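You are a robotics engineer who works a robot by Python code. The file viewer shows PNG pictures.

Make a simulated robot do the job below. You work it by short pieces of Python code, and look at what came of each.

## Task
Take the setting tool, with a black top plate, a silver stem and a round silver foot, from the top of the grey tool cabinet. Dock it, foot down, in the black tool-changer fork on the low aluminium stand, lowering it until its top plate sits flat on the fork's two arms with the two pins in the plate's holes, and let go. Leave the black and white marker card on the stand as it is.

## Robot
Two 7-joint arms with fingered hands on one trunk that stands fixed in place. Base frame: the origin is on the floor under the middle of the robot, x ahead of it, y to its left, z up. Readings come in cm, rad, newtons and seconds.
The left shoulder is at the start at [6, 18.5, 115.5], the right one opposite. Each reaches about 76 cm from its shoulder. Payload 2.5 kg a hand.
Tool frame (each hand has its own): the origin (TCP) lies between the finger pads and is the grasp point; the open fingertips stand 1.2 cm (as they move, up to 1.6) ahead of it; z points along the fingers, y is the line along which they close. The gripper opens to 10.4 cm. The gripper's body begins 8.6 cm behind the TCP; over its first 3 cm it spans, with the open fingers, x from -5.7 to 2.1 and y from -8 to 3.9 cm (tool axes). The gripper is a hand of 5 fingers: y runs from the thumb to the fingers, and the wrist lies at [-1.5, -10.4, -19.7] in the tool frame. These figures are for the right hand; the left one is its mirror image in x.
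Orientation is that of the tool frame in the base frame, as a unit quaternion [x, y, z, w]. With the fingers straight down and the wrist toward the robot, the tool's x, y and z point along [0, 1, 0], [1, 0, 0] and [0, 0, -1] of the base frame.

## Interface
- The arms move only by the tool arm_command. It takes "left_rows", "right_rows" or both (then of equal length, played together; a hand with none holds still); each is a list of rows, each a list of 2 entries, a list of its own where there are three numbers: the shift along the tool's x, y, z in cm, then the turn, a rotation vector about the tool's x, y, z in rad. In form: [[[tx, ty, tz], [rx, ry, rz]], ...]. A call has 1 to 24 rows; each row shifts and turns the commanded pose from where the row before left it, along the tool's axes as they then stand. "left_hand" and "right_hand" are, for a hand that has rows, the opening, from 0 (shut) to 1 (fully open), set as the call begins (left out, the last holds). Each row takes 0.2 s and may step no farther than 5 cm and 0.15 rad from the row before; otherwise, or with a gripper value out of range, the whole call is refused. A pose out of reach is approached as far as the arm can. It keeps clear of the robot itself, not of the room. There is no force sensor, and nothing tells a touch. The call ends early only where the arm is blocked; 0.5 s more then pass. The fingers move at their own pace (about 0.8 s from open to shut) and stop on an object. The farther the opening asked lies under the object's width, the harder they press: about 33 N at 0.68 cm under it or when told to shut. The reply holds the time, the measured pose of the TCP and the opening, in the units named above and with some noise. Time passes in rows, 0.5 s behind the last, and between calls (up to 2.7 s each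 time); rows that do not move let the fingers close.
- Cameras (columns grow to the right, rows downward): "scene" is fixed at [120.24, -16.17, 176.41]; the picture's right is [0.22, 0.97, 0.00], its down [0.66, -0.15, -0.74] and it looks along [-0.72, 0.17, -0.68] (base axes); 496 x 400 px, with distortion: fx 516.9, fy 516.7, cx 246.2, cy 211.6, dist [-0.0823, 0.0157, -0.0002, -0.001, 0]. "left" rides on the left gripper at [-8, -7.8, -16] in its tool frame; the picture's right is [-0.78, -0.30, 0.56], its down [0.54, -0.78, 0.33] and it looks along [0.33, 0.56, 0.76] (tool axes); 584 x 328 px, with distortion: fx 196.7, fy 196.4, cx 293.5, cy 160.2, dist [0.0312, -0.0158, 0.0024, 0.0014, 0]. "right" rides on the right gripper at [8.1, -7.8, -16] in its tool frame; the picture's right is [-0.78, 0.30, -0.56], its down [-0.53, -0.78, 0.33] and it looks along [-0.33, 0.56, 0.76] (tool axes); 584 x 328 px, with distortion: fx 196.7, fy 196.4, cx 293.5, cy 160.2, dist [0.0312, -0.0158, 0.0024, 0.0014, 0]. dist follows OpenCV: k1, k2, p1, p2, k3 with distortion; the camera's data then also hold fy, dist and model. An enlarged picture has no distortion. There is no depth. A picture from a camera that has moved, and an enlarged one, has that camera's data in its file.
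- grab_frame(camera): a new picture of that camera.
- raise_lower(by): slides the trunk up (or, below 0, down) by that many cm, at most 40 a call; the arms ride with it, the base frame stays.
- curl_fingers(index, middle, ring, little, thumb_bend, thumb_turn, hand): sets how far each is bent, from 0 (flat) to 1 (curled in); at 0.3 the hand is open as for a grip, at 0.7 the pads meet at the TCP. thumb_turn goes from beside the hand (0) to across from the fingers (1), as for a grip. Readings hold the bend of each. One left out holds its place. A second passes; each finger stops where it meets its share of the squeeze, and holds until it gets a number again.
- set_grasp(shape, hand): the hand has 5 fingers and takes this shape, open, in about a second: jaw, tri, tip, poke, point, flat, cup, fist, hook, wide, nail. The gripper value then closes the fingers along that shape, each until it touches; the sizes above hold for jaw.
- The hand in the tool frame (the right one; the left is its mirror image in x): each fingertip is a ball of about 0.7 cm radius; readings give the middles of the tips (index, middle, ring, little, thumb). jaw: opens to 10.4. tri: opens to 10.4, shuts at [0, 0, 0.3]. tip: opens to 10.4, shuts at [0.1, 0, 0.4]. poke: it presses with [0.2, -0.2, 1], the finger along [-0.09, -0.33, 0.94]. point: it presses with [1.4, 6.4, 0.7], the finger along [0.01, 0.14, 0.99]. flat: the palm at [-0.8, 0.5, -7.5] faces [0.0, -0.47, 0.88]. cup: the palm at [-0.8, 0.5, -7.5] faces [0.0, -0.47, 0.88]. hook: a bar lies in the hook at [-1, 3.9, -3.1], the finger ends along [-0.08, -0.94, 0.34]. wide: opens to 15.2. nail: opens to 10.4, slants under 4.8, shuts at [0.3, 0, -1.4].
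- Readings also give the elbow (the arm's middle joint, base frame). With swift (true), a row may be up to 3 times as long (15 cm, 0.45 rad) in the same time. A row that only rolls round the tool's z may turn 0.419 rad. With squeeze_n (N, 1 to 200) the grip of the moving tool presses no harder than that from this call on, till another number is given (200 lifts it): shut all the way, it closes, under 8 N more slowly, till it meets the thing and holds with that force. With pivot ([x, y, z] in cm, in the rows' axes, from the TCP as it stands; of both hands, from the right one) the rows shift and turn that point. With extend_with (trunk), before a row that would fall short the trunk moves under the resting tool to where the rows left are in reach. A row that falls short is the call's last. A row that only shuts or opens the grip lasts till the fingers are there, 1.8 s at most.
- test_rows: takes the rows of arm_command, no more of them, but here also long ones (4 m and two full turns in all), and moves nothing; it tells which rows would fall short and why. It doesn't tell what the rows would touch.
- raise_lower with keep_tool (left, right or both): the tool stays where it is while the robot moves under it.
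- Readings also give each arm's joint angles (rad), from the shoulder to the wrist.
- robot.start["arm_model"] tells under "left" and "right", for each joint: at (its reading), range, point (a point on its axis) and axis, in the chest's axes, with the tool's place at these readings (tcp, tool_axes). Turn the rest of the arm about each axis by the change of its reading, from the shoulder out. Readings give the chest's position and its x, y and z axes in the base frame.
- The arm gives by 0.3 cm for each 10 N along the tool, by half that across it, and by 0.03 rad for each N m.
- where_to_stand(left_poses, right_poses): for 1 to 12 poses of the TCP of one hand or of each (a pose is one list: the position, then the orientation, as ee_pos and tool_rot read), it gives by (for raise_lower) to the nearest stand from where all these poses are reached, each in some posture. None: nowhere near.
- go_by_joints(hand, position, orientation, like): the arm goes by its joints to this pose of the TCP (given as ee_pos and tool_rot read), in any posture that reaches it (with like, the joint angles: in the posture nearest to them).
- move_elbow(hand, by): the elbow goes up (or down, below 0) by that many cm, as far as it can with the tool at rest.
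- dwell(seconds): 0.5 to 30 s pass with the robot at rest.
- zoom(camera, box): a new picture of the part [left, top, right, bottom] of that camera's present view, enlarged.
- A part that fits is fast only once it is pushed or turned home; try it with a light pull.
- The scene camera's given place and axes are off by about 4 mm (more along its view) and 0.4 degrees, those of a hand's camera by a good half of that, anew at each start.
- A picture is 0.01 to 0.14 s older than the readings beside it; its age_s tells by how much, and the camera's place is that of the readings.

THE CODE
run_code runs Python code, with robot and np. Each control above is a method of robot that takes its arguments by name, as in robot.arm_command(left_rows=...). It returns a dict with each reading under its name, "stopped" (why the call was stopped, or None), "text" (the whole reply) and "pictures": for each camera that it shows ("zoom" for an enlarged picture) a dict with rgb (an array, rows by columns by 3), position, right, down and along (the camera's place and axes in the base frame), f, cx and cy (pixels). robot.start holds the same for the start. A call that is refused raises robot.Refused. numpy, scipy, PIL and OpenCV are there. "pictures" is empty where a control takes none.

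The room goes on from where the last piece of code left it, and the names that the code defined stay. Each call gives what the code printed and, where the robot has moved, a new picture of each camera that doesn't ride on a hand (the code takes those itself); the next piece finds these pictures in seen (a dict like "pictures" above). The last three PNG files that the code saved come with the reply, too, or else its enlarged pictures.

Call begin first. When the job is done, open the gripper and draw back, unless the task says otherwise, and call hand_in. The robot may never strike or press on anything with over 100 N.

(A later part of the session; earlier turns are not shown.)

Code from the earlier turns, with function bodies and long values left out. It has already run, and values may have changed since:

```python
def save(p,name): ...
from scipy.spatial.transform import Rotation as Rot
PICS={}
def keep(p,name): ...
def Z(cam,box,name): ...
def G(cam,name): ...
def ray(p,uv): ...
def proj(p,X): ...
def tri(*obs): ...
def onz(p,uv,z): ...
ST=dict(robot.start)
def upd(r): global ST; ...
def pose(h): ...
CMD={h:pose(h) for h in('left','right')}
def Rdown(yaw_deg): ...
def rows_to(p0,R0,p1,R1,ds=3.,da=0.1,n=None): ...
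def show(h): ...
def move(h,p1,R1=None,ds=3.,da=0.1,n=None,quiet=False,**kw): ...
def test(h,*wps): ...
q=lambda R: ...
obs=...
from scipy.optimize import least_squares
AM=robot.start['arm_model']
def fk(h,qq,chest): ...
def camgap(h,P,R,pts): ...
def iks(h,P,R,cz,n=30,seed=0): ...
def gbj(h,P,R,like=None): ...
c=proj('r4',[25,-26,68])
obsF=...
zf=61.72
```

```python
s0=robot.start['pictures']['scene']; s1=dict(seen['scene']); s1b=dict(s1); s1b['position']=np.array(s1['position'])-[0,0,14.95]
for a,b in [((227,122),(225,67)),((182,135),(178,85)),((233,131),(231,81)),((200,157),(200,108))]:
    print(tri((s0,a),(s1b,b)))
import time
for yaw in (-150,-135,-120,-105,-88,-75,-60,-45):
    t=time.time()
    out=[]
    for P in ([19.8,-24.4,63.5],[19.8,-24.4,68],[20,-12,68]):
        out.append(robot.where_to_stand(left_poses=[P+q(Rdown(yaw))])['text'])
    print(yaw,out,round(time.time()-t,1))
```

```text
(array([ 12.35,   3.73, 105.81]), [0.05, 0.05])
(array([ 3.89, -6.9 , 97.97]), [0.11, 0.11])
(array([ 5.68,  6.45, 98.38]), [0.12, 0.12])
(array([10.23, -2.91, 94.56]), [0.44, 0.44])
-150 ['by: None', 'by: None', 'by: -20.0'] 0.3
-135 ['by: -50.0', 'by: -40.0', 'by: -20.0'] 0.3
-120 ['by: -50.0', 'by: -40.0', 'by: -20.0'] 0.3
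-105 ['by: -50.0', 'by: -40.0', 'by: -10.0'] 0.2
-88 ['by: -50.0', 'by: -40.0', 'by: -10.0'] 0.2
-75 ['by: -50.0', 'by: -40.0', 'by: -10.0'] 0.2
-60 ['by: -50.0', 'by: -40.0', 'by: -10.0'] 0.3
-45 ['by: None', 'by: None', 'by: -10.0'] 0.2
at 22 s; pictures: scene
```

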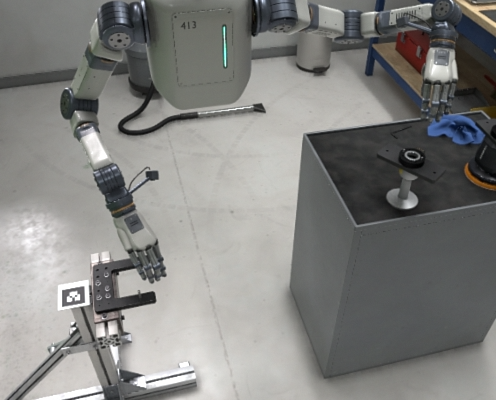

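```python
test('right',([34,-25,95],Rdown(10)),([38,-52,112],Rdown(0)))
move('right',[34,-25,95],Rdown(10))
move('right',[38,-52,112],Rdown(0))
for yaw in (-135,-120,-105,-88,-75,-60,-45):
    out=[]
    for P in ([19.8,-24.4,63.5],[19.8,-24.4,68],[20,-12,68]):
        out.append(robot.where_to_stand(left_poses=[P+q(Rdown(yaw))])['text'])
    print(yaw,out)
G('right','r5')
```

```text
every row is in reach
right fingertips at the last pose, as now bent (base frame): [[43.8, -51.4, 111.7], [43.9, -53.1, 111.6], [44.0, -54.8, 112.0], [43.7, -56.3, 113.9], [32.1, -52.0, 111.8]]
right pos [ 33.87 -24.95  94.97] y [0.98 0.17 0.  ] z [ 0.  0. -1.] w 10.38 q [-0.408, 0.586, 0.18, 2.281, 0.579, -1.199, 0.093] elb [-1.11, -33.62, 109.17] chest [0.0, 0.02, 130.41] t 23.2
right pos [ 38.02 -51.99 112.04] y [1. 0. 0.] z [ 0.  0. -1.] w 10.38 q [-0.152, 1.162, 0.709, 1.518, 1.295, -1.433, -0.316] elb [6.13, -43.49, 120.77] chest [0.01, 0.03, 130.43] t 26.0
-135 ['by: -50.0', 'by: -40.0', 'by: -20.0']
-120 ['by: -40.0', 'by: -30.0', 'by: -20.0']
-105 ['by: -30.0', 'by: -30.0', 'by: -10.0']
-88 ['by: -30.0', 'by: -20.0', 'by: -10.0']
-75 ['by: -30.0', 'by: -20.0', 'by: -10.0']
-60 ['by: -40.0', 'by: -30.0', 'by: -10.0']
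-45 ['by: None', 'by: None', 'by: -10.0']
at 26 s; pictures: scene, r5.png
```

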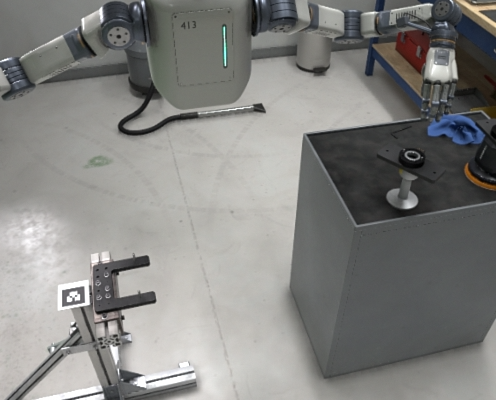

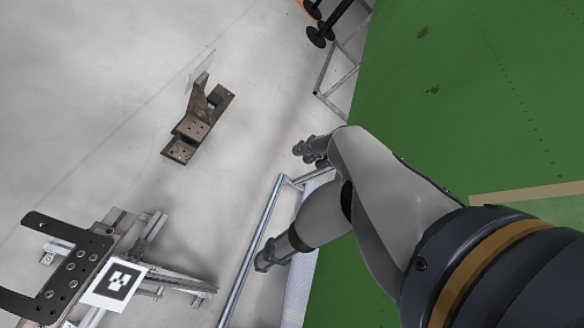

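```python
test('left',([23,51.5,108],Rdown(-55)),([38,36,106],Rdown(-60)),([38,10,104],Rdown(-75)),([32,-8,102],Rdown(-88)),([19.8,-24.4,100],Rdown(-88)),([19.8,-24.4,93.5],Rdown(-88)))
```

```text
every row is in reach
left fingertips at the last pose, as now bent (base frame): [[19.4, -30.3, 93.2], [21.1, -30.3, 93.1], [22.8, -30.4, 93.5], [24.3, -30.0, 95.4], [19.6, -18.6, 93.3]]
at 26 s; pictures: scene
```

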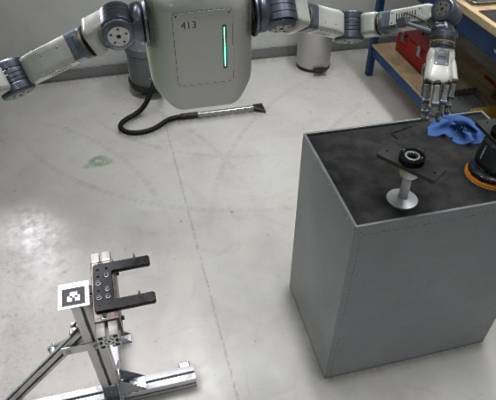

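```python
move('left',[23,51.5,108],Rdown(-55))
G('left','l4')
move('left',[38,36,106],Rdown(-60))
move('left',[38,10,104],Rdown(-75))
move('left',[32,-8,102],Rdown(-88))
move('left',[22,-18,102],Rdown(-88))
G('left','l5')
```

```text
left pos [ 23.09  51.44 108.01] y [ 0.57 -0.82  0.  ] z [ 0.  0. -1.] w 10.39 q [-0.74, 1.112, 1.15, 1.33, 1.813, -1.805, -1.473] elb [-0.61, 43.7, 122.34] chest [0.01, 0.02, 130.43] t 27.6
left pos [ 37.98  35.96 105.92] y [ 0.5  -0.86 -0.01] z [-0.01  0.   -1.  ] w 10.39 q [-0.639, 1.609, 0.443, 1.623, 2.196, -1.065, -1.189] elb [8.68, 45.53, 130.64] chest [-0.04, 0.08, 130.48] t 29.7
left pos [ 38.16   9.88 104.16] y [ 0.26 -0.97 -0.  ] z [ 0.  0. -1.] w 10.39 q [-1.049, 2.339, 0.63, 2.019, 2.222, -0.365, -0.747] elb [23.78, 37.1, 139.12] chest [-0.11, -0.04, 130.62] t 31.9
left pos [ 35.36   1.9  103.35] y [ 0.16 -0.99 -0.  ] z [-0. -0. -1.] w 10.39 q [-1.162, 2.562, 0.773, 2.059, 1.855, -0.286, -0.281] elb [28.02, 32.1, 138.37] chest [0.08, 0.01, 130.62] t 33.2
left pos [ 35.09   1.8  103.49] y [ 0.16 -0.99  0.  ] z [-0. -0. -1.] w 10.39 q [-1.164, 2.56, 0.78, 2.07, 1.82, -0.29, -0.243] elb [28.02, 32.1, 138.37] chest [0.08, 0.01, 130.63] t 33.5
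at 34 s; pictures: scene, l4.png, l5.png
```

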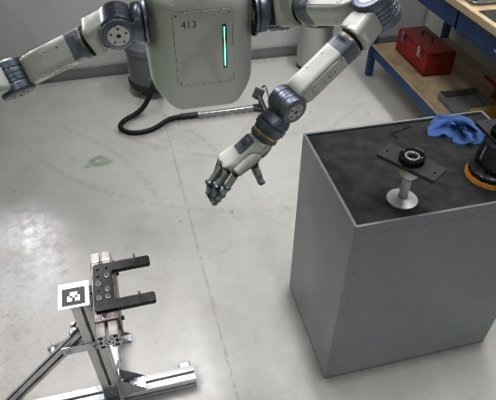

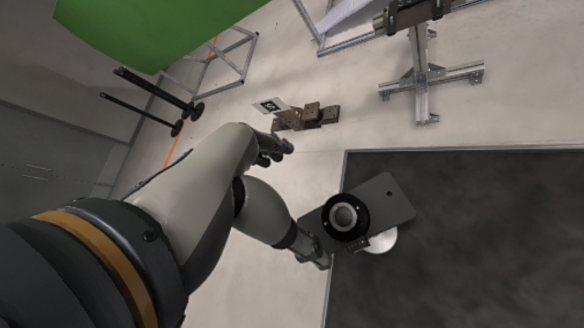

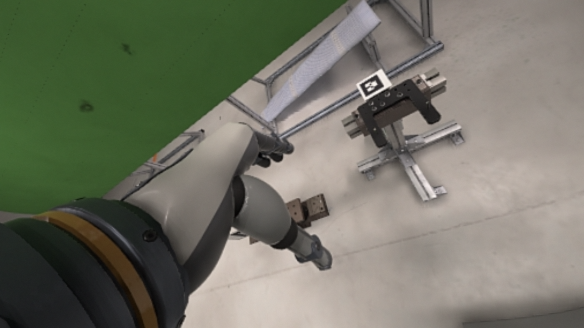

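```python
def move(h,p1,R1=None,ds=3.,da=0.1,n=None,quiet=False,**kw):
    p0,R0=CMD[h]
    if R1 is None: R1=R0
    rows=rows_to(p0,R0,p1,R1,ds,da,n)
    for i in range(0,len(rows),24):
        r=upd(robot.arm_command(**{h+'_rows':rows[i:i+24]},**kw))
        extra=[l for l in r['text'].split('\n') if not l.startswith(('clock','left_','right_','trunk travel','chest '))]
        if extra: print('MSG',extra)
        if r['stopped'] or any('short' in l for l in extra):
            CMD[h]=pose(h); show(h); raise RuntimeError('stopped/short')
    CMD[h]=(np.array(p1,float),R1)
    if not quiet: show(h)
    p,R=pose(h)
    if np.linalg.norm(p-p1)>0.6: print('OFF by',p-np.array(p1)); CMD[h]=pose(h)
    return r
print(ST['text'])
CMD['left']=pose('left')
move('left',[38,10,104],Rdown(-75))
move('left',[38,34,106],Rdown(-60))
```

```text
clock: 33.5
left_ee_pos: [35.09, 1.8, 103.49]
left_tool_rot: [0.997, 0.078, -0.001, 0.001]
left_width: 10.39
left_shape: jaw
left_bend: [0.3, 0.3, 0.3, 0.3, 0.3, 0.97]
left_fingertips: [[-0.64, 5.89, 0.29], [1.13, 5.88, 0.37], [2.77, 6.0, 0.02], [4.33, 5.68, -1.83], [0.02, -5.9, 0.33]]
left_joint angles: [-1.164, 2.56, 0.78, 2.07, 1.82, -0.29, -0.243]
left_elbow: [28.02, 32.1, 138.37]
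left hand out of reach, approached as far as the arm can: row 1 (row 1: joint 1, 2 at its end (1 is at the shoulder); short by 2.5 cm and 0.0 rad)
right_ee_pos: [38.02, -51.97, 112.07]
right_tool_rot: [0.707, 0.707, 0.0, 0.0]
right_width: 10.38
right_shape: jaw
right_bend: [0.3, 0.3, 0.3, 0.3, 0.3, 0.97]
right_fingertips: [[0.63, 5.85, 0.29], [-1.14, 5.89, 0.34], [-2.73, 5.98, -0.02], [-4.27, 5.68, -1.86], [-0.03, -5.87, 0.16]]
right_joint angles: [-0.152, 1.159, 0.709, 1.52, 1.293, -1.431, -0.314]
right_elbow: [5.83, -43.88, 120.98]
left joints allow a turn about the tool's z of: [0.0, 0.0]
trunk travel left (down, up): [-70.0, 24.0]
chest position: [0.08, 0.01, 130.63]
chest axes: [[1.0, 0.0, 0.0001], [0.0, 1.0, 0.0], [-0.0001, 0.0, 1.0]]
MSG ["left joints allow a turn about the tool's z of: [0.698, -0.175]"]
left pos [ 37.79   9.96 103.96] y [ 0.26 -0.97  0.  ] z [ 0. -0. -1.] w 10.39 q [-1.124, 2.265, 0.738, 2.033, 2.053, -0.429, -0.621] elb [23.22, 38.32, 136.66] chest [-0.06, -0.04, 130.44] t 34.7
MSG ["left joints allow a turn about the tool's z of: [2.269, -3.665]"]
left pos [ 37.83  34.13 105.86] y [ 0.51 -0.86  0.01] z [ 0.01 -0.01 -1.  ] w 10.39 q [-0.714, 1.578, 0.527, 1.705, 2.14, -1.023, -1.124] elb [8.15, 45.66, 130.18] chest [-0.01, 0.05, 130.55] t 36.8
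at 37 s; pictures: scene
```

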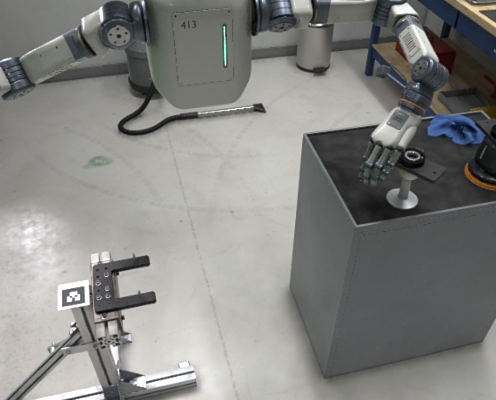

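```python
def ik_near(h,P,R,cz,q0,ez=None,w=0.02):
    rg=np.array(AM[h]['range']); ch=np.array([0,0,cz]); q0=np.clip(q0,rg[:,0]+1e-3,rg[:,1]-1e-3)
    def f(qq):
        p,r,pts=fk(h,qq,ch); e=np.r_[p-P,20*(R.inv()*r).as_rotvec(),w*(qq-q0)]
        return e if ez is None else np.r_[e,0.05*(pts[3][2]-ez)]
    s=least_squares(f,q0,bounds=(rg[:,0],rg[:,1])); p,r,pts=fk(h,s.x,ch)
    return s.x,np.linalg.norm(p-P),pts[3],camgap(h,p,r,pts)
for P,yaw in [([38,34,106],-60),([38,30,102],-45),([40,15,102],-50),([38,0,100],-70),([30,-10,100],-88),([19.8,-24.4,98],-88)]:
    print(P,yaw); q0=np.array([-0.2,0.9,0,1.8,1.5,-1.4,-0.7])
    for ez in (124,118,114,110,106):
        s=ik_near('left',np.array(P,float),Rdown(yaw),130.5,q0 if P[1]>10 else np.array([0.6,0.3,-1.2,1.8,1,-1.2,0]),ez); print('   ',ez,s[0],round(s[1],2),s[2],round(s[3],1))
```

```text
[38, 34, 106] -60
    124 [ 0.01  1.32  0.04  1.69  1.86 -1.28 -0.99] 0.0 [  8.07  44.7  123.99] 8.0
    118 [ 0.1   1.06  0.2   1.69  1.62 -1.55 -0.95] 0.0 [  9.21  42.3  118.  ] 6.8
    114 [ 0.2   0.86  0.32  1.69  1.43 -1.77 -0.96] 0.0 [ 11.2   39.33 114.01] 5.6
    110 [ 0.32  0.64  0.46  1.69  1.2  -2.01 -1.02] 0.0 [ 14.37  35.23 110.93] 4.3
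    106 [ 0.32  0.64  0.46  1.7   1.2  -2.01 -1.02] 0.01 [ 14.36  35.22 110.92] 4.3
[38, 30, 102] -45
    124 [-0.24  1.33  0.08  1.92  1.64 -0.94 -0.59] 0.0 [  6.48  44.77 123.99] 10.3
    118 [-0.14  1.08  0.18  1.92  1.47 -1.2  -0.59] 0.0 [  6.18  42.51 118.  ] 9.8
    114 [-0.07  0.9   0.26  1.92  1.35 -1.39 -0.63] 0.0 [  6.81  39.95 114.  ] 9.2
    110 [ 0.03  0.68  0.36  1.92  1.19 -1.62 -0.7 ] 0.0 [  8.5   36.01 110.01] 8.1
    106 [ 0.25  0.29  0.58  1.92  0.83 -2.   -0.94] 0.0 [ 13.98  27.26 106.16] 5.2
[40, 15, 102] -50
    124 [ 0.95  1.17 -1.19  2.08  1.27 -0.86  0.  ] 0.0 [ 16.37  42.64 123.95] 10.5
    118 [ 0.51  1.02 -0.65  2.08  1.18 -1.11 -0.1 ] 0.0 [ 14.88  40.8  117.98] 10.5
    114 [ 0.36  0.86 -0.41  2.08  1.11 -1.28 -0.19] 0.0 [ 14.11  38.36 113.99] 10.5
    110 [ 0.27  0.65 -0.21  2.08  1.01 -1.48 -0.3 ] 0.0 [ 13.63  34.45 110.  ] 10.1
    106 [ 0.23  0.32  0.02  2.08  0.81 -1.75 -0.51] 0.0 [ 13.83  27.01 106.02] 8.9
[38, 0, 100] -70
    124 [ 1.27  0.7  -1.63  1.96  1.21 -0.79  0.1 ] 0.0 [ 26.89  34.44 123.99] 10.5
    118 [ 0.95  0.67 -1.24  1.96  1.12 -1.03 -0.04] 0.0 [ 24.53  33.76 117.99] 10.5
    114 [ 0.74  0.59 -0.99  1.96  1.04 -1.2  -0.14] 0.0 [ 22.63  32.07 114.  ] 10.5
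    110 [ 0.55  0.44 -0.74  1.96  0.94 -1.39 -0.27] 0.0 [ 20.31  28.9  110.01] 10.3
    106 [ 0.36  0.17 -0.44  1.96  0.73 -1.64 -0.5 ] 0.0 [ 17.02  22.11 106.04] 9.2
[30, -10, 100] -88
    124 [ 1.33  0.36 -1.74  1.97  1.17 -0.79  0.15] 0.0 [ 31.12  26.21 123.99] 10.5
    118 [ 1.06  0.37 -1.46  1.97  1.09 -1.03  0.01] 0.0 [ 28.67  26.39 117.99] 10.5
    114 [ 0.87  0.33 -1.26  1.97  1.02 -1.19 -0.1 ] 0.0 [ 26.3   25.47 114.  ] 10.5
    110 [ 0.66  0.24 -1.05  1.97  0.91 -1.38 -0.23] 0.0 [ 23.02  23.29 110.  ] 10.4
    106 [ 0.39  0.04 -0.77  1.97  0.71 -1.63 -0.47] 0.0 [ 17.58  18.07 106.03] 9.4
[19.8, -24.4, 98] -88
    124 [ 1.34 -0.27 -1.9   1.7   0.89 -0.81  0.71] 0.0 [ 30.67   9.45 123.98] 10.5
    118 [ 1.08 -0.21 -1.72  1.7   0.8  -1.01  0.49] 0.0 [ 28.79  10.95 117.99] 10.5
    114 [ 0.89 -0.19 -1.59  1.7   0.72 -1.15  0.33] 0.0 [ 26.23  11.35 113.99] 10.5
    110 [ 0.65 -0.21 -1.42  1.7   0.58 -1.29  0.12] 0.0 [ 22.    10.98 110.  ] 10.5
    106 [ 0.2  -0.35 -1.12  1.7   0.25 -1.49 -0.32] 0.0 [ 11.66   7.65 106.35] 10.2
at 37 s; pictures: none, as the robot has not moved
```

```python
def elbow_to(h,z):
    d=z-ST[h+'_elbow'][2]
    if abs(d)>1.5:
        r=upd(robot.move_elbow(hand=h,by=float(d)))
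        print('MSG',[l for l in r['text'].split('\n') if not l.startswith(('clock','left_','right_','trunk travel','chest '))]); show(h)
move('left',[39,28,103],Rdown(-45))
elbow_to('left',116)
move('left',[40,15,102],Rdown(-50))
elbow_to('left',115)
move('left',[38,0,100],Rdown(-70))
```

```text
MSG ["left joints allow a turn about the tool's z of: [1.92, -2.793]"]
left pos [ 38.95  28.   102.81] y [ 0.71 -0.7   0.  ] z [ 0.01  0.   -1.  ] w 10.39 q [-0.778, 1.672, 0.421, 1.958, 1.827, -0.614, -0.532] elb [9.76, 45.53, 131.98] chest [0.01, 0.01, 130.55] t 37.8
MSG ['left hand out of reach, approached as far as the arm can: row 1']
left pos [ 38.92  28.03 102.86] y [ 0.71 -0.7   0.  ] z [ 0. -0. -1.] w 10.39 q [-0.766, 1.649, 0.445, 1.963, 1.819, -0.653, -0.525] elb [9.45, 45.27, 130.84] chest [0.05, -0.03, 129.98] t 38.8
MSG ["left joints allow a turn about the tool's z of: [0.0, 0.0]"]
left pos [ 39.77  14.81 101.85] y [ 0.65 -0.76 -0.  ] z [-0.  0. -1.] w 10.39 q [-1.007, 2.201, 0.513, 2.098, 1.328, -0.279, 0.335] elb [21.24, 39.87, 137.29] chest [0.04, -0.02, 129.99] t 40.3
MSG ['left hand out of reach, approached as far as the arm can: row 1']
left pos [ 39.88  14.9  101.83] y [ 0.65 -0.76  0.  ] z [ 0.  0. -1.] w 10.39 q [-1.157, 2.08, 0.728, 2.098, 1.349, -0.422, 0.227] elb [19.79, 41.39, 134.44] chest [0.05, -0.03, 130.0] t 41.2
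MSG ['left hand out of reach, approached as far as the arm can: row 5 (row 5: joint 1, 2 at its end (1 is at the shoulder); short by 2.1 cm and 0.052 rad)', "left joints allow a turn about the tool's z of: [0.0, 0.0]"]
left pos [ 38.58   4.57 100.46] y [ 0.44 -0.9   0.  ] z [ 0. -0. -1.] w 10.39 q [-1.166, 2.559, 0.656, 2.044, 1.059, -0.211, 0.672] elb [28.15, 32.29, 137.53] chest [-0.05, -0.01, 130.15] t 42.6
Traceback (most recent call last):
  File "code24", line 11, in <module>
    move('left',[38,0,100],Rdown(-70))
    ~~~~^^^^^^^^^^^^^^^^^^^^^^^^^^^^^^
  File "code22", line 11, in move
    CMD[h]=pose(h); show(h); raise RuntimeError('stopped/short')
                             ^^^^^^^^^^^^^^^^^^^^^^^^^^^^^^^^^^^
RuntimeError: stopped/short
at 43 s; pictures: scene
```

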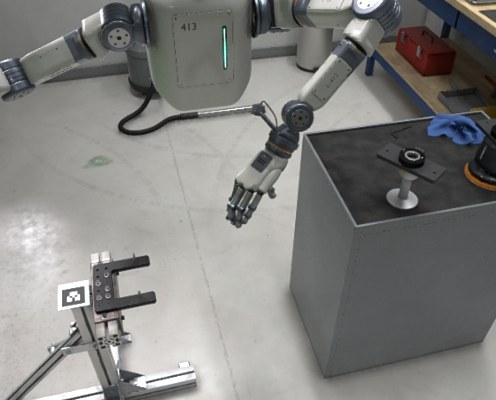

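```python
def move(h,p1,R1=None,ds=3.,da=0.1,n=None,quiet=False,**kw):
    p0,R0=CMD[h]
    if R1 is None: R1=R0
    rows=rows_to(p0,R0,p1,R1,ds,da,n)
    for i in range(0,len(rows),24):
        r=upd(robot.arm_command(**{h+'_rows':rows[i:i+24]},**kw))
        extra=[l for l in r['text'].split('\n') if not l.startswith(('clock','left_','right_','trunk travel','chest ')) and 'joints allow' not in l]
        if extra: print('MSG',extra)
        if r['stopped'] or any('short' in l or 'out of reach' in l for l in extra):
            CMD[h]=pose(h); show(h); raise RuntimeError('stopped/short')
    CMD[h]=(np.array(p1,float),R1)
    if not quiet: show(h)
    p,R=pose(h)
    if np.linalg.norm(p-p1)>0.6: print('OFF by',p-np.array(p1)); CMD[h]=pose(h)
    return r
move('left',[40,15,103],Rdown(-50))
move('left',[38,32,106],Rdown(-50))
move('left',[28,48,108],Rdown(-50))
move('left',[23.3,51.5,106],Rdown(-55))
```

```text
left pos [ 39.95  14.86 103.01] y [ 0.64 -0.77  0.  ] z [ 0.  0. -1.] w 10.39 q [-0.826, 2.426, 0.251, 2.105, 1.218, -0.038, 0.592] elb [22.17, 36.03, 142.49] chest [-0.03, -0.04, 130.15] t 44.0
left pos [ 38.04  31.8  106.02] y [ 0.64 -0.77  0.  ] z [ 0. -0. -1.] w 10.39 q [-0.469, 2.374, -0.391, 1.862, 0.447, 0.571, 1.127] elb [16.03, 37.84, 146.0] chest [0.07, -0.04, 130.0] t 45.6
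left pos [ 27.85  47.84 108.04] y [ 0.64 -0.77  0.  ] z [ 0. -0. -1.] w 10.39 q [-0.262, 2.248, -0.941, 1.489, 0.386, 1.091, 0.88] elb [11.14, 40.58, 144.69] chest [-0.05, 0.05, 130.02] t 47.4
left pos [ 23.2   51.3  105.96] y [ 0.57 -0.82  0.  ] z [ 0.  0. -1.] w 10.39 q [-0.23, 2.126, -1.061, 1.33, 0.312, 1.225, 0.749] elb [9.9, 42.45, 142.12] chest [-0.03, 0.02, 130.02] t 48.5
at 48 s; pictures: scene
```

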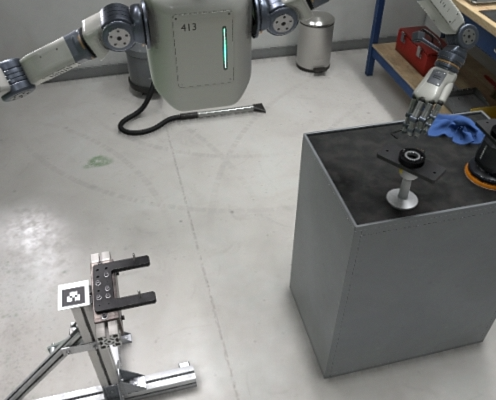

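```python
move('left',[30,46,114],Rdown(-45))
s=ik_near('left',np.array([36,36,112.]),Rdown(-10),130,np.array([-0.3,0.8,0.5,2,1.2,-1.4,-0.4]),113);print(s)
try: gbj('left',[36,36,112],Rdown(-10),like=s[0])
except robot.Refused as e: print(e)
```

```text
left pos [ 29.87  45.81 114.19] y [ 0.7  -0.71 -0.  ] z [ 0.    0.01 -1.  ] w 10.39 q [-0.276, 2.491, -0.972, 1.595, 0.564, 1.133, 0.941] elb [12.6, 36.28, 149.57] chest [-0.04, 0.03, 129.99] t 49.8
(array([ 0.01,  0.85,  0.64,  2.14,  1.13, -1.76, -0.04]), np.float64(1.6715085257355468e-05), array([  7.82,  39.49, 113.  ]), np.float64(10.361405003907272))
left pos [ 36.03  35.88 112.01] y [ 0.98 -0.17 -0.  ] z [-0. -0. -1.] w 10.39 q [-0.003, 0.86, 0.642, 2.143, 1.145, -1.747, -0.033] elb [7.49, 39.75, 113.29] chest [-0.04, 0.03, 129.97] t 54.0
at 54 s; pictures: scene
```

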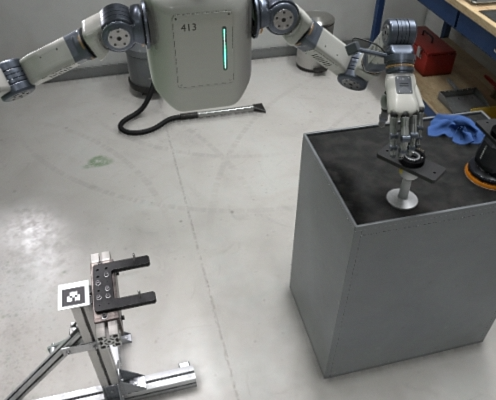

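```python
for P,yaw in [([38,32,102],-10),([42,22,101],-15),([44,12,100],-30),([42,2,100],-55),([35,-6,100],-75),([27,-12,100],-88)]:
    move('left',P,Rdown(yaw))
    if ST['left_elbow'][2]>117: elbow_to('left',112)
    if ST['left_joint angles'][1]>1.3: print('abort'); break
```

```text
left pos [ 38.08  32.03 101.91] y [ 0.98 -0.17 -0.  ] z [-0.   -0.01 -1.  ] w 10.39 q [-0.129, 0.674, 0.405, 2.138, 0.867, -1.48, -0.07] elb [5.2, 35.95, 109.27] chest [-0.05, 0.03, 129.97] t 55.3
left pos [ 41.97  21.98 100.97] y [ 0.97 -0.26  0.  ] z [ 0.  0. -1.] w 10.39 q [0.119, 0.564, -0.01, 2.143, 0.625, -1.51, 0.082] elb [10.77, 32.87, 107.74] chest [-0.03, 0.02, 130.06] t 56.5
left pos [ 44.12  11.93 100.11] y [ 0.87 -0.5   0.  ] z [ 0.  0. -1.] w 10.39 q [0.319, 0.426, -0.307, 2.025, 0.583, -1.496, 0.007] elb [15.79, 29.3, 107.1] chest [-0.04, 0.03, 130.06] t 57.8
left pos [42.14  1.98 99.93] y [ 0.57 -0.82 -0.01] z [ 0.    0.01 -1.  ] w 10.39 q [0.461, 0.288, -0.518, 1.918, 0.707, -1.513, -0.225] elb [19.04, 25.09, 107.07] chest [-0.01, -0.03, 129.98] t 59.2
left pos [ 34.94  -6.05 100.15] y [ 0.26 -0.97 -0.01] z [-0.    0.01 -1.  ] w 10.39 q [0.494, 0.199, -0.749, 1.965, 0.766, -1.532, -0.284] elb [19.78, 22.61, 107.14] chest [-0.1, -0.07, 130.01] t 60.5
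left pos [ 26.83 -12.02  99.81] y [ 0.03 -1.   -0.01] z [ 0.    0.01 -1.  ] w 10.39 q [0.564, 0.138, -1.044, 2.019, 0.778, -1.484, -0.187] elb [20.97, 20.43, 107.74] chest [-0.08, -0.06, 130.02] t 61.7
at 62 s; pictures: scene
```

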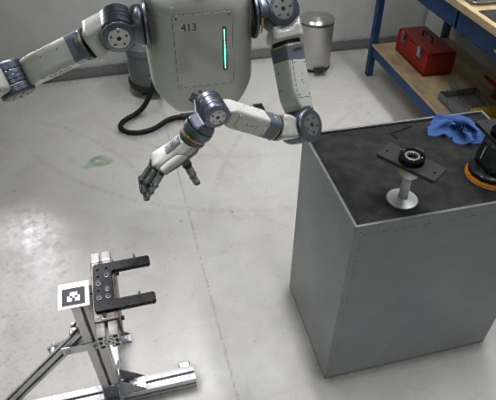

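```python
def trunk(by,**kw):
    z0=ST['chest position'][2]
    r=upd(robot.raise_lower(by=float(by),**kw))
    extra=[l for l in r['text'].split('\n') if not l.startswith(('clock','left_','right_','trunk travel','chest ')) and 'joints allow' not in l]
    if extra: print('MSG',extra)
    for h in('left','right'):
        if kw.get('keep_tool') in (h,'both'): continue
        CMD[h]=(CMD[h][0]+[0,0,by],CMD[h][1])
        if np.linalg.norm(CMD[h][0]-pose(h)[0])>0.6: CMD[h]=pose(h)
    show('left');show('right')
trunk(-18)
move('left',[22,-18,81],Rdown(-88))
G('left','l6')
```

```text
left pos [ 26.97 -11.81  82.02] y [ 0.03 -1.   -0.  ] z [ 0.  0. -1.] w 10.39 q [0.564, 0.141, -1.044, 2.023, 0.782, -1.482, -0.183] elb [21.5, 20.55, 89.77] chest [0.09, -0.06, 112.06] t 64.5
right pos [ 38.02 -51.88  94.32] y [1. 0. 0.] z [ 0.  0. -1.] w 10.38 q [-0.143, 1.169, 0.712, 1.52, 1.297, -1.445, -0.309] elb [6.38, -43.64, 102.56] chest [0.09, -0.06, 112.06] t 64.5
left pos [ 22.03 -17.91  81.08] y [ 0.04 -1.    0.  ] z [ 0. -0. -1.] w 10.39 q [0.531, -0.033, -1.225, 1.951, 0.597, -1.456, -0.04] elb [19.96, 15.8, 89.16] chest [0.09, -0.06, 112.02] t 65.6
at 66 s; pictures: scene, l6.png
```

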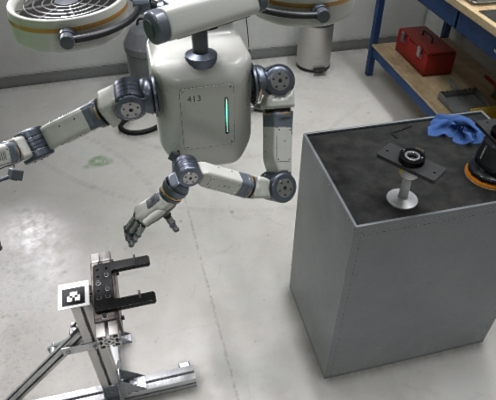

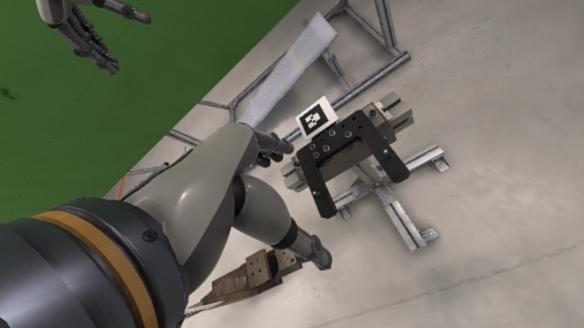

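```python
def ZC(cam,X,name,w=160,h=None):
    p=robot.grab_frame(camera=cam)['pictures'][cam]; c=proj(p,X); H,W=p['rgb'].shape[:2]
    if h is None: h=w*H/W
    l=min(max(c[0]-w/2,0),W-w); t=min(max(c[1]-h/2,0),H-h)
    return Z(cam,[float(l),float(t),float(l+w),float(t+h)],name)
F=np.array([19.8,-24.8,62])
ZC('left',F+[0,-2,0],'lf1',190)
trunk(-10)
move('left',[20,-14,72],Rdown(-88))
ZC('left',F+[0,-2,0],'lf2',220)
move('left',[25,-24,73],Rdown(-88))
ZC('left',F+[0,-2,0],'lf3',260)
test('left',([19.8,-24.4,72],Rdown(-88)),([19.8,-24.4,66],Rdown(-88)),([19.8,-24.4,63],Rdown(-88)))
```

```text
left pos [ 21.99 -17.78  71.13] y [ 0.04 -1.    0.  ] z [ 0. -0. -1.] w 10.39 q [0.541, -0.03, -1.23, 1.953, 0.606, -1.449, -0.03] elb [20.27, 15.71, 79.68] chest [0.07, -0.02, 101.9] t 67.3
right pos [ 37.99 -51.99  84.25] y [1. 0. 0.] z [ 0.  0. -1.] w 10.38 q [-0.143, 1.171, 0.712, 1.518, 1.299, -1.447, -0.309] elb [6.01, -43.72, 92.61] chest [0.07, -0.02, 101.9] t 67.3
left pos [ 20.08 -13.81  71.97] y [ 0.03 -1.    0.  ] z [ 0. -0. -1.] w 10.39 q [0.503, 0.091, -1.227, 2.161, 0.606, -1.513, 0.016] elb [19.51, 19.22, 78.34] chest [0.07, -0.03, 101.9] t 68.2
left pos [ 24.97 -23.89  73.12] y [ 0.03 -1.   -0.  ] z [-0.  0. -1.] w 10.39 q [0.852, -0.19, -1.339, 1.655, 0.796, -1.281, 0.084] elb [26.25, 11.46, 85.02] chest [-0.01, 0.0, 102.0] t 69.4
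every row is in reach
left fingertips at the last pose, as now bent (base frame): [[19.4, -30.2, 62.8], [21.1, -30.2, 62.7], [22.8, -30.2, 63.1], [24.3, -29.9, 65.0], [19.6, -18.4, 62.9]]
at 69 s; pictures: scene, lf1.png, lf2.png, lf3.png
```

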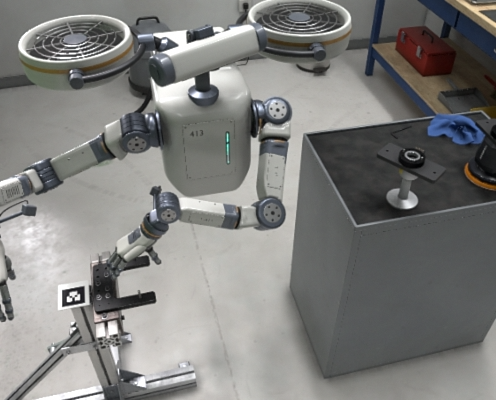

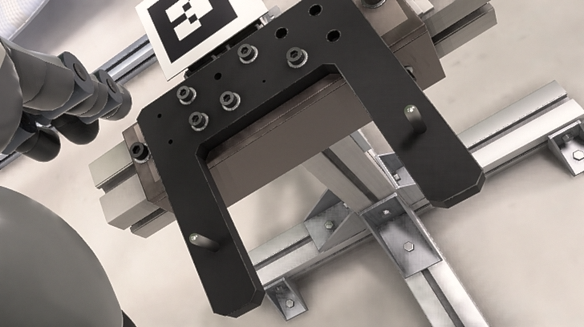

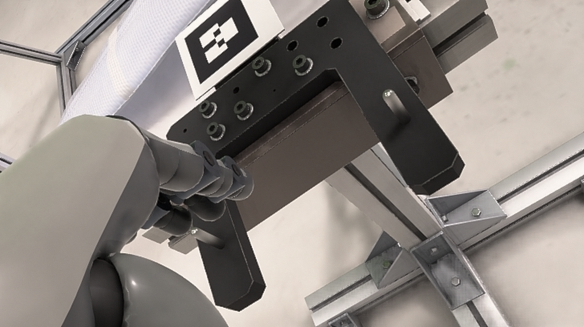

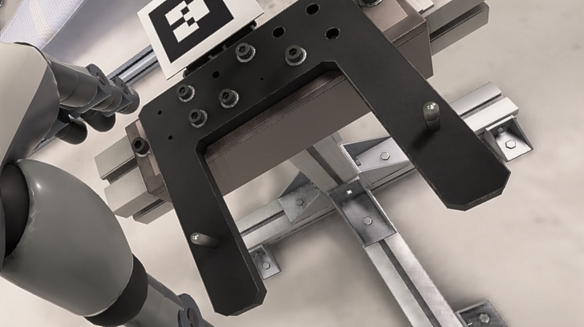

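```python
obsF['tip1']+= [('lf1',(195,238)),('lf2',(195,232)),('lf3',(197,238))]
obsF['tip0']+= [('lf1',(410,109)),('lf2',(387,94)),('lf3',(431,107))]
obsF['h1']+=[('lf1',(171,142)),('lf3',(171,138))]
obsF['h2']+=[('lf1',(159,115)),('lf2',(185,130)),('lf3',(159,112))]
obsF['h3']+=[('lf1',(217,76)),('lf2',(235,90)),('lf3',(216,74))]
obsF['h4']+=[('lf1',(333,36)),('lf2',(336,43)),('lf3',(333,34))]
obsF['h5']+=[('lf1',(315,10)),('lf2',(322,22)),('lf3',(313,9))]
CORR={c:np.zeros(6) for c in 'lrs'}
def cpic(name,corr=None):
    p=dict(PICS[name]); c=(corr or CORR)[name[0]]
    M=np.column_stack([p['right'],p['down'],p['along']]); U,_,Vt=np.linalg.svd(M); M=U@Vt
    p['position']=np.array(p['position'])+M@c[:3]; M=M@Rot.from_rotvec(c[3:]).as_matrix()
    p['right'],p['down'],p['along']=M.T; return p
def pj(p,X):
    v=np.array(X)-p['position']; z=v@p['along']; return np.array([p['cx']+p['f']*(v@p['right'])/z,p['cy']+p['f']*(v@p['down'])/z])
def bundle(allobs):
    keys=list(allobs); names=sorted({n for o in allobs.values() for n,_ in o if n[0]!='s'})
    X0=np.array([tri(*allobs[k])[0] for k in keys])
    def unpack(x): return {'l':x[0:6],'r':x[6:12],'s':x[12:18]},x[18:18+3*len(keys)].reshape(-1,3),x[18+3*len(keys):].reshape(-1,6)
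    def f(x):
        corr,X,dn=unpack(x); e=[]
        cp={}
        for n in {n for o in allobs.values() for n,_ in o}:
            cc=dict(corr)
            if n in names: cc[n[0]]=corr[n[0]]+dn[names.index(n)]
            cp[n]=cpic(n,cc)
        for k,Xi in zip(keys,X):
            for n,uv in allobs[k]: e+=list((pj(cp[n],Xi)-uv)/(1.5 if k.startswith('tip') else 0.7))
        for c,(a,b) in {'l':(.2,.004),'r':(.2,.004),'s':(.4,.007)}.items(): e+=list(corr[c][:3]/a)+list(corr[c][3:]/b)
        e+=list((dn/np.array([.05]*3+[.0012]*3)).ravel())
        return np.array(e)
    s=least_squares(f,np.r_[np.zeros(18),X0.ravel(),np.zeros(6*len(names))],x_scale='jac')
    corr,X,dn=unpack(s.x); print('rms',np.sqrt(np.mean(s.fun**2)))
    return corr,dict(zip(keys,X))
CORR,PT=bundle({**obs,**obsF})
for c in CORR: print(c,CORR[c][:3],np.degrees(CORR[c][3:]))
for k in PT: print(k,PT[k])
print(np.linalg.norm(PT['hA']-PT['hB']),np.linalg.norm(PT['tip0']-PT['tip1']))
```

```text
rms 0.4587805183349246
l [-0.09  0.16  0.03] [-0.   0.2  0.2]
r [-0.02  0.04 -0.13] [ 0.    0.02 -0.09]
s [-0.04  0.09  0.17] [-0.06  0.26  0.31]
hA [17.69 47.78 93.23]
hB [29.5  55.82 93.23]
ringc [23.29 52.13 95.02]
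gold_mid [21.1  55.45 94.91]
rh1 [22.87 49.56 94.97]
rh2 [25.93 51.65 94.95]
rh3 [23.86 54.65 94.96]
rh4 [20.83 52.63 94.95]
tip1 [ 26.78 -24.39  64.64]
tip0 [ 12.62 -24.79  64.85]
h1 [ 27.05 -33.13  61.71]
h2 [ 27.11 -35.63  61.76]
h3 [ 21.85 -35.74  61.79]
h4 [ 13.82 -33.31  61.82]
h5 [ 13.91 -35.88  61.78]
14.288347670727857 14.173811991141907
at 69 s; pictures: none, as the robot has not moved
```

```python
move('left',[27,-12,75],Rdown(-88))
trunk(28)
for P,yaw in [([35,-6,101],-75),([42,2,101],-55),([44,12,101],-30),([42,22,102],-15),([38,32,104],-10),([29,46,106],-25),([23.3,52.3,104],-55.75)]:
    move('left',P,Rdown(yaw))
A,B=PT['hA'],PT['hB'];C=(A+B)/2;u=(B-A)/np.linalg.norm(B-A);v=np.cross([0,0,1],u)
RC=np.mean([PT[k] for k in('rh1','rh2','rh3','rh4')],0); print('RC',RC,(RC-C)@u,(RC-C)@v)
G('left','l7')
ZC('left',RC+[0,0,-1],'l7z',200)
```

```text
left pos [ 26.92 -11.88  74.97] y [ 0.03 -1.    0.  ] z [-0. -0. -1.] w 10.39 q [0.976, 0.265, -1.318, 2.066, 1.012, -1.244, 0.11] elb [28.32, 24.03, 87.27] chest [-0.0, -0.02, 101.97] t 70.9
left pos [ 26.98 -11.93 103.  ] y [ 0.03 -1.    0.  ] z [ 0.  0. -1.] w 10.39 q [0.984, 0.265, -1.323, 2.066, 1.016, -1.243, 0.117] elb [28.55, 23.8, 115.56] chest [0.0, -0.01, 129.69] t 75.0
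right pos [ 37.93 -52.01 112.01] y [1. 0. 0.] z [ 0.  0. -1.] w 10.38 q [-0.15, 1.173, 0.717, 1.52, 1.302, -1.443, -0.307] elb [6.06, -44.06, 120.44] chest [0.0, -0.01, 129.69] t 75.0
left pos [ 34.96  -5.83 101.  ] y [ 0.26 -0.97 -0.  ] z [-0.  0. -1.] w 10.39 q [0.953, 0.476, -1.236, 1.986, 1.042, -1.154, 0.052] elb [26.61, 28.95, 115.82] chest [0.0, -0.01, 129.7] t 76.3
left pos [ 41.98   2.15 100.95] y [ 0.57 -0.82  0.01] z [ 0.   -0.01 -1.  ] w 10.39 q [0.916, 0.674, -1.121, 1.941, 1.005, -1.105, 0.164] elb [24.29, 33.9, 117.21] chest [0.0, -0.02, 129.7] t 77.6
left pos [ 44.02  12.07 101.05] y [ 0.87 -0.5   0.  ] z [ 0.  0. -1.] w 10.39 q [0.826, 0.929, -1.028, 2.049, 0.853, -1.105, 0.51] elb [19.56, 38.9, 118.85] chest [0.01, -0.02, 129.72] t 79.1
left pos [ 41.98  22.04 102.02] y [ 0.97 -0.26  0.  ] z [-0.   -0.01 -1.  ] w 10.39 q [0.698, 1.267, -0.922, 2.159, 0.883, -1.002, 0.679] elb [13.26, 43.71, 123.06] chest [0.02, -0.02, 129.72] t 80.4
left pos [ 37.98  32.15 103.93] y [ 0.98 -0.17  0.  ] z [ 0. -0. -1.] w 10.39 q [0.597, 1.73, -0.935, 2.166, 1.162, -0.625, 0.534] elb [5.5, 45.26, 132.7] chest [-0.01, -0.01, 129.72] t 81.6
left pos [ 29.03  46.01 105.95] y [ 0.91 -0.42  0.  ] z [ 0. -0. -1.] w 10.39 q [1.084, 2.028, -1.464, 1.778, 2.313, -0.775, -1.047] elb [-2.91, 43.65, 134.65] chest [0.01, -0.02, 129.65] t 83.7
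left pos [ 23.31  52.38 104.09] y [ 0.56 -0.83  0.01] z [ 0.01 -0.01 -1.  ] w 10.39 q [1.225, 1.862, -1.625, 1.225, 2.471, -1.363, -1.836] elb [0.54, 44.97, 131.55] chest [0.01, 0.0, 129.65] t 85.3
RC [23.37 52.12 94.96] -0.0021349223966630436 0.3870908673035797
at 85 s; pictures: scene, l7.png, l7z.png
```

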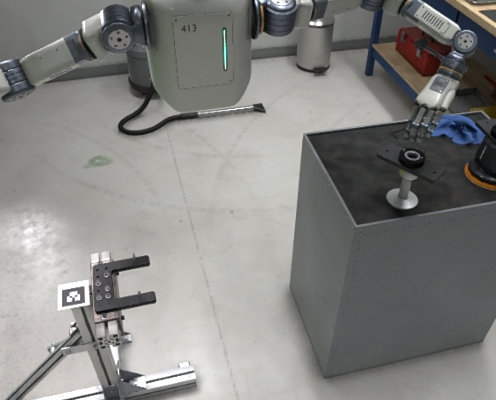

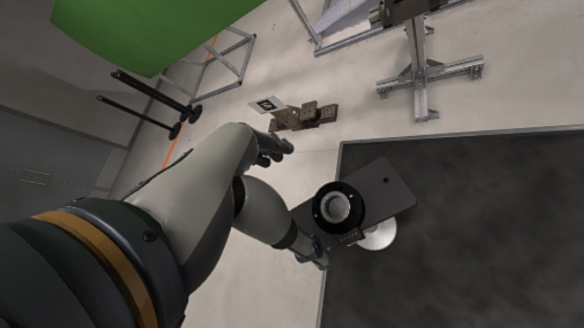

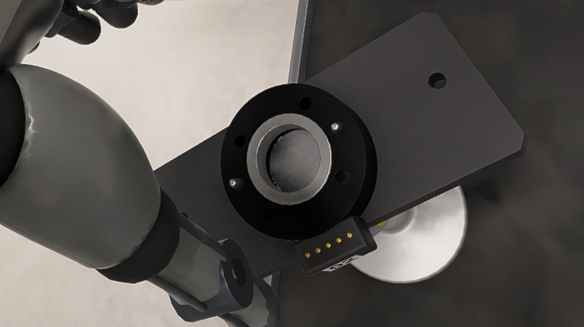

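```python
def uvz(P): P=np.array(P); return np.array([(P-C)@u,(P-C)@v,P[2]-C[2]])
print('hA in l7z',pj(cpic('l7z'),A),'ringc',pj(cpic('l7z'),PT['ringc']),'gold',pj(cpic('l7z'),PT['gold_mid']))
for nm,pts in {'l7z':[(294,246),(357,217),(367,245),(307,275)],'l3z':[(228,238),(283,239),(282,265),(226,263)]}.items():
    print(nm,[uvz(onz(cpic(nm),k,94.91)) for k in pts])
# lower outer corner of connector
print(uvz(tri((cpic('l7z'),(376,247)),(cpic('l3z'),(294,272)),(cpic('l1z'),(288,266)),(cpic('l2z'),(325,290)))[0]))
# ring outline
for k in [(221,165),(290,84),(361,160)]: print(np.linalg.norm((onz(cpic('l7z'),k,94.96)-RC)[:2]))
# plate thickness from scene
ps=cpic('s_tool2'); P0=onz(ps,(361,238),93.23); print(uvz(P0),[ (t,pj(ps,P0-[0,0,t])) for t in (0.8,1,1.2)])
ZC('left',PT['gold_mid']+[0,0,-0.5],'l7c',70)
Z('scene',[370,130,453,213],'s_tool3')
r=upd(robot.set_grasp(shape='tri',hand='left')); print(r['left_fingertips'],r['left_bend'],r['left_width'])
```

```text
hA in l7z [434.88  80.78] ringc [287.13 157.78] gold [326.61 245.32]
l7z [array([1.33, 3.89, 1.68]), array([-1.7 ,  3.94,  1.68]), array([-1.55,  5.04,  1.68]), array([1.3 , 5.12, 1.68])]
l3z [array([1.32, 3.91, 1.68]), array([-1.5 ,  3.85,  1.68]), array([-1.56,  5.  ,  1.68]), array([1.28, 5.08, 1.68])]
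[-1.48  5.07  0.36]
3.3587641394724734
3.434000903385244
3.375092490838511
[ 8.74 -2.62  0.  ] [(0.8, array([357.32, 249.4 ])), (1, array([356.41, 252.24])), (1.2, array([355.5 , 255.07]))]
[[-0.73, 5.78, 0.31], [0.93, 5.88, 0.37], [2.47, -0.67, -5.31], [3.74, -0.9, -5.55], [0.0, -5.96, 0.24]] [0.31, 0.3, 0.94, 0.93, 0.3, 0.97] 10.21
at 86 s; pictures: scene, l7c.png, s_tool3.png
```

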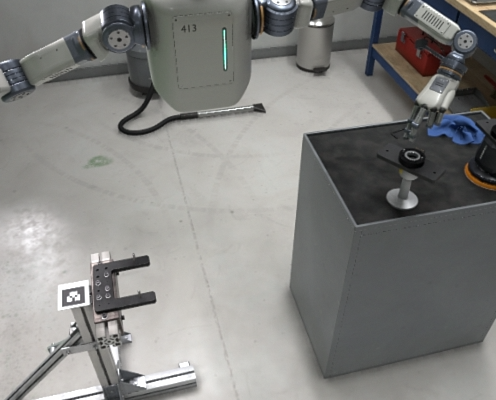

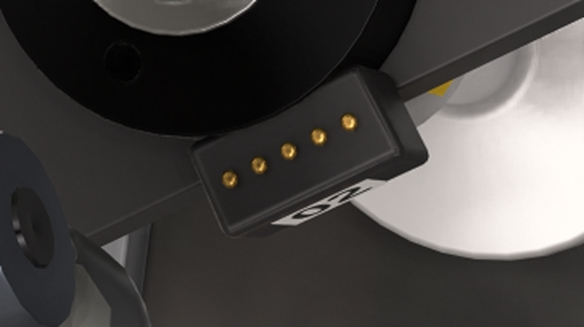

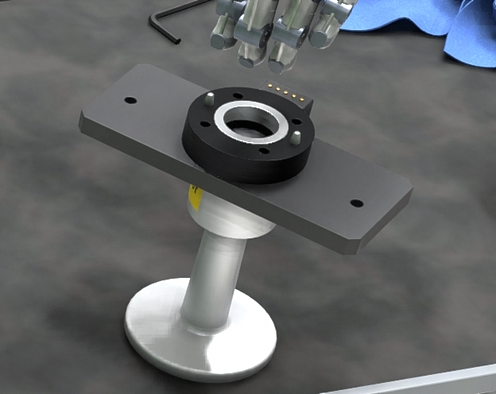

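```python
def grip(h,o,n=3,**kw):
    r=upd(robot.arm_command(**{h+'_rows':[[[0,0,0],[0,0,0]]]*n,h+'_hand':float(o)},**kw))
    print(h,'width',r[h+'_width'],'tips',r[h+'_fingertips'],'bend',r[h+'_bend']); return r
grip('left',0.79)
G('left','l8'); Z('scene',[375,80,475,180],'s_h')
grip('left',1.0)
```

```text
left width 8.38 tips [[-0.87, 4.81, 0.51], [0.88, 4.76, 0.35], [2.47, -0.69, -5.45], [3.67, -0.83, -6.18], [-0.02, -4.88, 0.31]] bend [0.38, 0.38, 0.95, 0.96, 0.38, 0.98]
left width 9.79 tips [[-0.89, 5.9, 0.29], [0.91, 5.91, 0.44], [2.47, -0.69, -5.45], [3.59, -0.81, -6.08], [0.0, -5.96, 0.13]] bend [0.3, 0.3, 0.95, 0.96, 0.35, 0.97]
at 93 s; pictures: scene, l8.png, s_h.png
```

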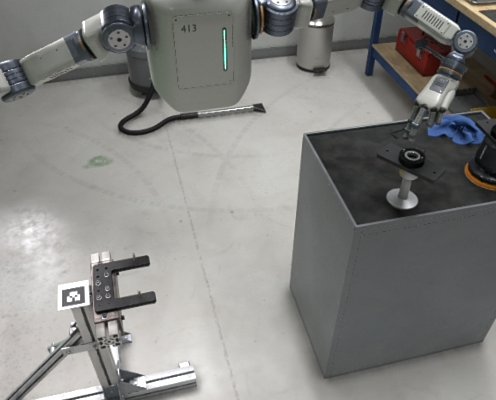

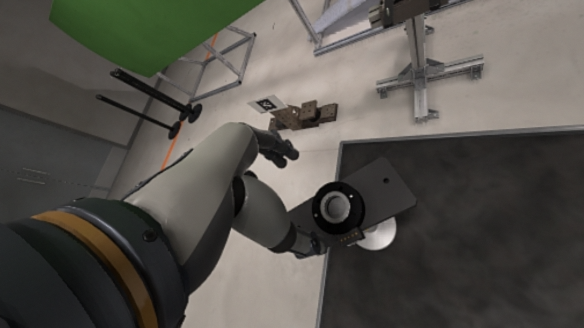

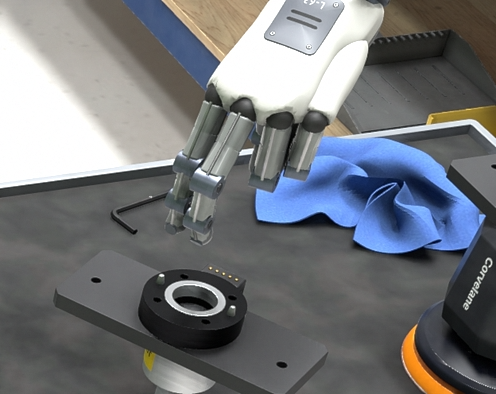

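```python
yaw_t=np.degrees(np.arctan2(u[1],u[0])); Rg=Rdown(yaw_t-90)
Pg=C+1.05*v+[0,0,1.17]; print(Pg,yaw_t)
move('left',Pg+[0,0,3.6],Rg,ds=1.5)
print(ST['left_width'],ST['left_fingertips'])
G('left','l9'); ZC('left',RC,'l9z',220); Z('scene',[370,115,453,198],'s_h')
```

```text
[23.   52.67 94.4 ] 34.23017581720721
left pos [23.09 52.72 98.  ] y [ 0.56 -0.83  0.  ] z [ 0. -0. -1.] w 9.79 q [1.213, 1.759, -1.859, 1.124, 2.632, -1.234, -2.023] elb [2.77, 45.39, 130.36] chest [0.0, -0.01, 129.65] t 96.6
9.79 [[-0.89, 5.9, 0.29], [0.91, 5.91, 0.44], [2.47, -0.69, -5.45], [3.59, -0.81, -6.08], [0.0, -5.96, 0.13]]
at 100 s; pictures: scene, l9.png, l9z.png, s_h.png
```

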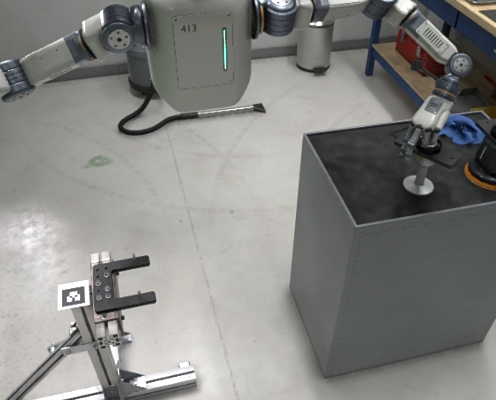

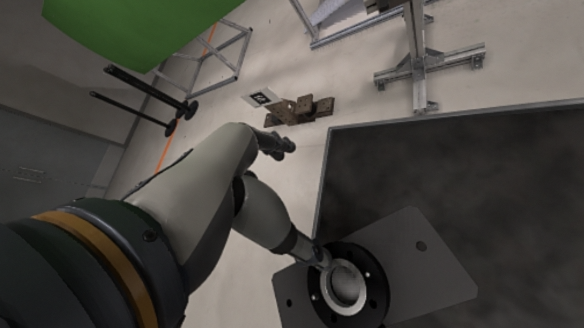

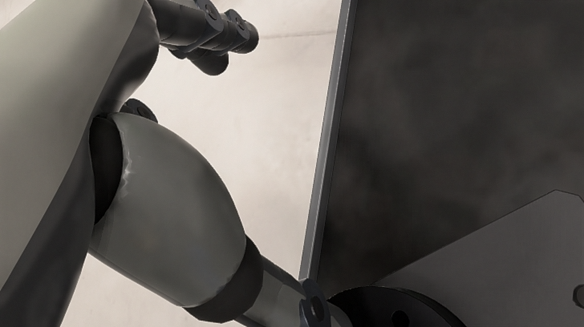

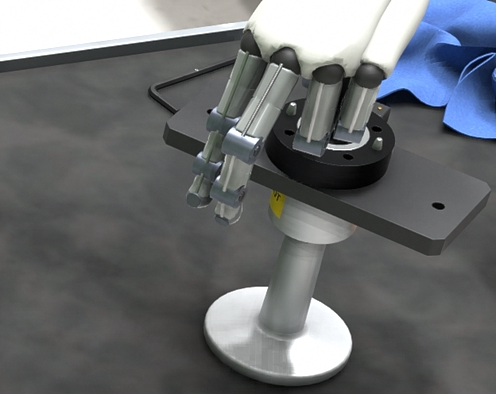

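```python
Z('left',[250,190,496,328],'l9y'); Z('scene',[380,115,470,205],'s_h2')
for nm,pts in {'s_h':[(438,206)],'l9':[(421,246),(289,302)]}.items():
    print(nm,[onz(cpic(nm),k,93.23) if nm[0]=='s' else onz(PICS[nm],k,93.23) for k in pts])
print(tri(('s_h',(438,206)),('l9',(289,302))))
print('foot new',onz(cpic('s_h'),(278,331),79.8),'old',onz(cpic('s_tool2'),(201,325),79.8))
r=upd(robot.dwell(seconds=1.0)); print(r['text'])
Z('scene',[380,115,470,205],'s_h3')
```

```text
s_h [array([24.87, 63.48, 93.23])]
l9 [array([13.13, 54.95, 93.23]), array([24.73, 63.22, 93.23])]
(array([24.41, 62.96, 93.66]), [0.08, 0.08])
foot new [18.88 59.9  79.8 ] old [23.4  52.45 79.8 ]
clock: 103.9
left_ee_pos: [23.08, 52.73, 98.03]
left_tool_rot: [0.956, 0.294, 0.002, 0.001]
left_width: 9.79
left_shape: tri
left_bend: [0.3, 0.3, 0.95, 0.96, 0.35, 0.97]
left_fingertips: [[-0.89, 5.9, 0.29], [0.91, 5.91, 0.44], [2.47, -0.69, -5.45], [3.59, -0.81, -6.08], [0.0, -5.96, 0.13]]
left_joint angles: [1.213, 1.759, -1.857, 1.126, 2.628, -1.234, -2.023]
left_elbow: [2.77, 45.39, 130.36]
right_ee_pos: [37.93, -52.02, 112.06]
right_tool_rot: [0.707, 0.707, 0.0, 0.0]
right_width: 10.38
right_shape: jaw
right_bend: [0.3, 0.3, 0.3, 0.3, 0.3, 0.97]
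right_fingertips: [[0.63, 5.85, 0.29], [-1.14, 5.89, 0.34], [-2.73, 5.98, -0.02], [-4.27, 5.68, -1.86], [-0.03, -5.87, 0.16]]
right_joint angles: [-0.148, 1.175, 0.717, 1.52, 1.302, -1.445, -0.307]
right_elbow: [5.94, -43.95, 120.41]
trunk travel left (down, up): [-69.5, 24.5]
chest position: [0.0, -0.01, 129.65]
chest axes: [[1.0, 0.0, 0.0], [0.0, 1.0, 0.0], [0.0, 0.0, 1.0]]
at 105 s; pictures: scene, l9y.png, s_h2.png, s_h3.png
```

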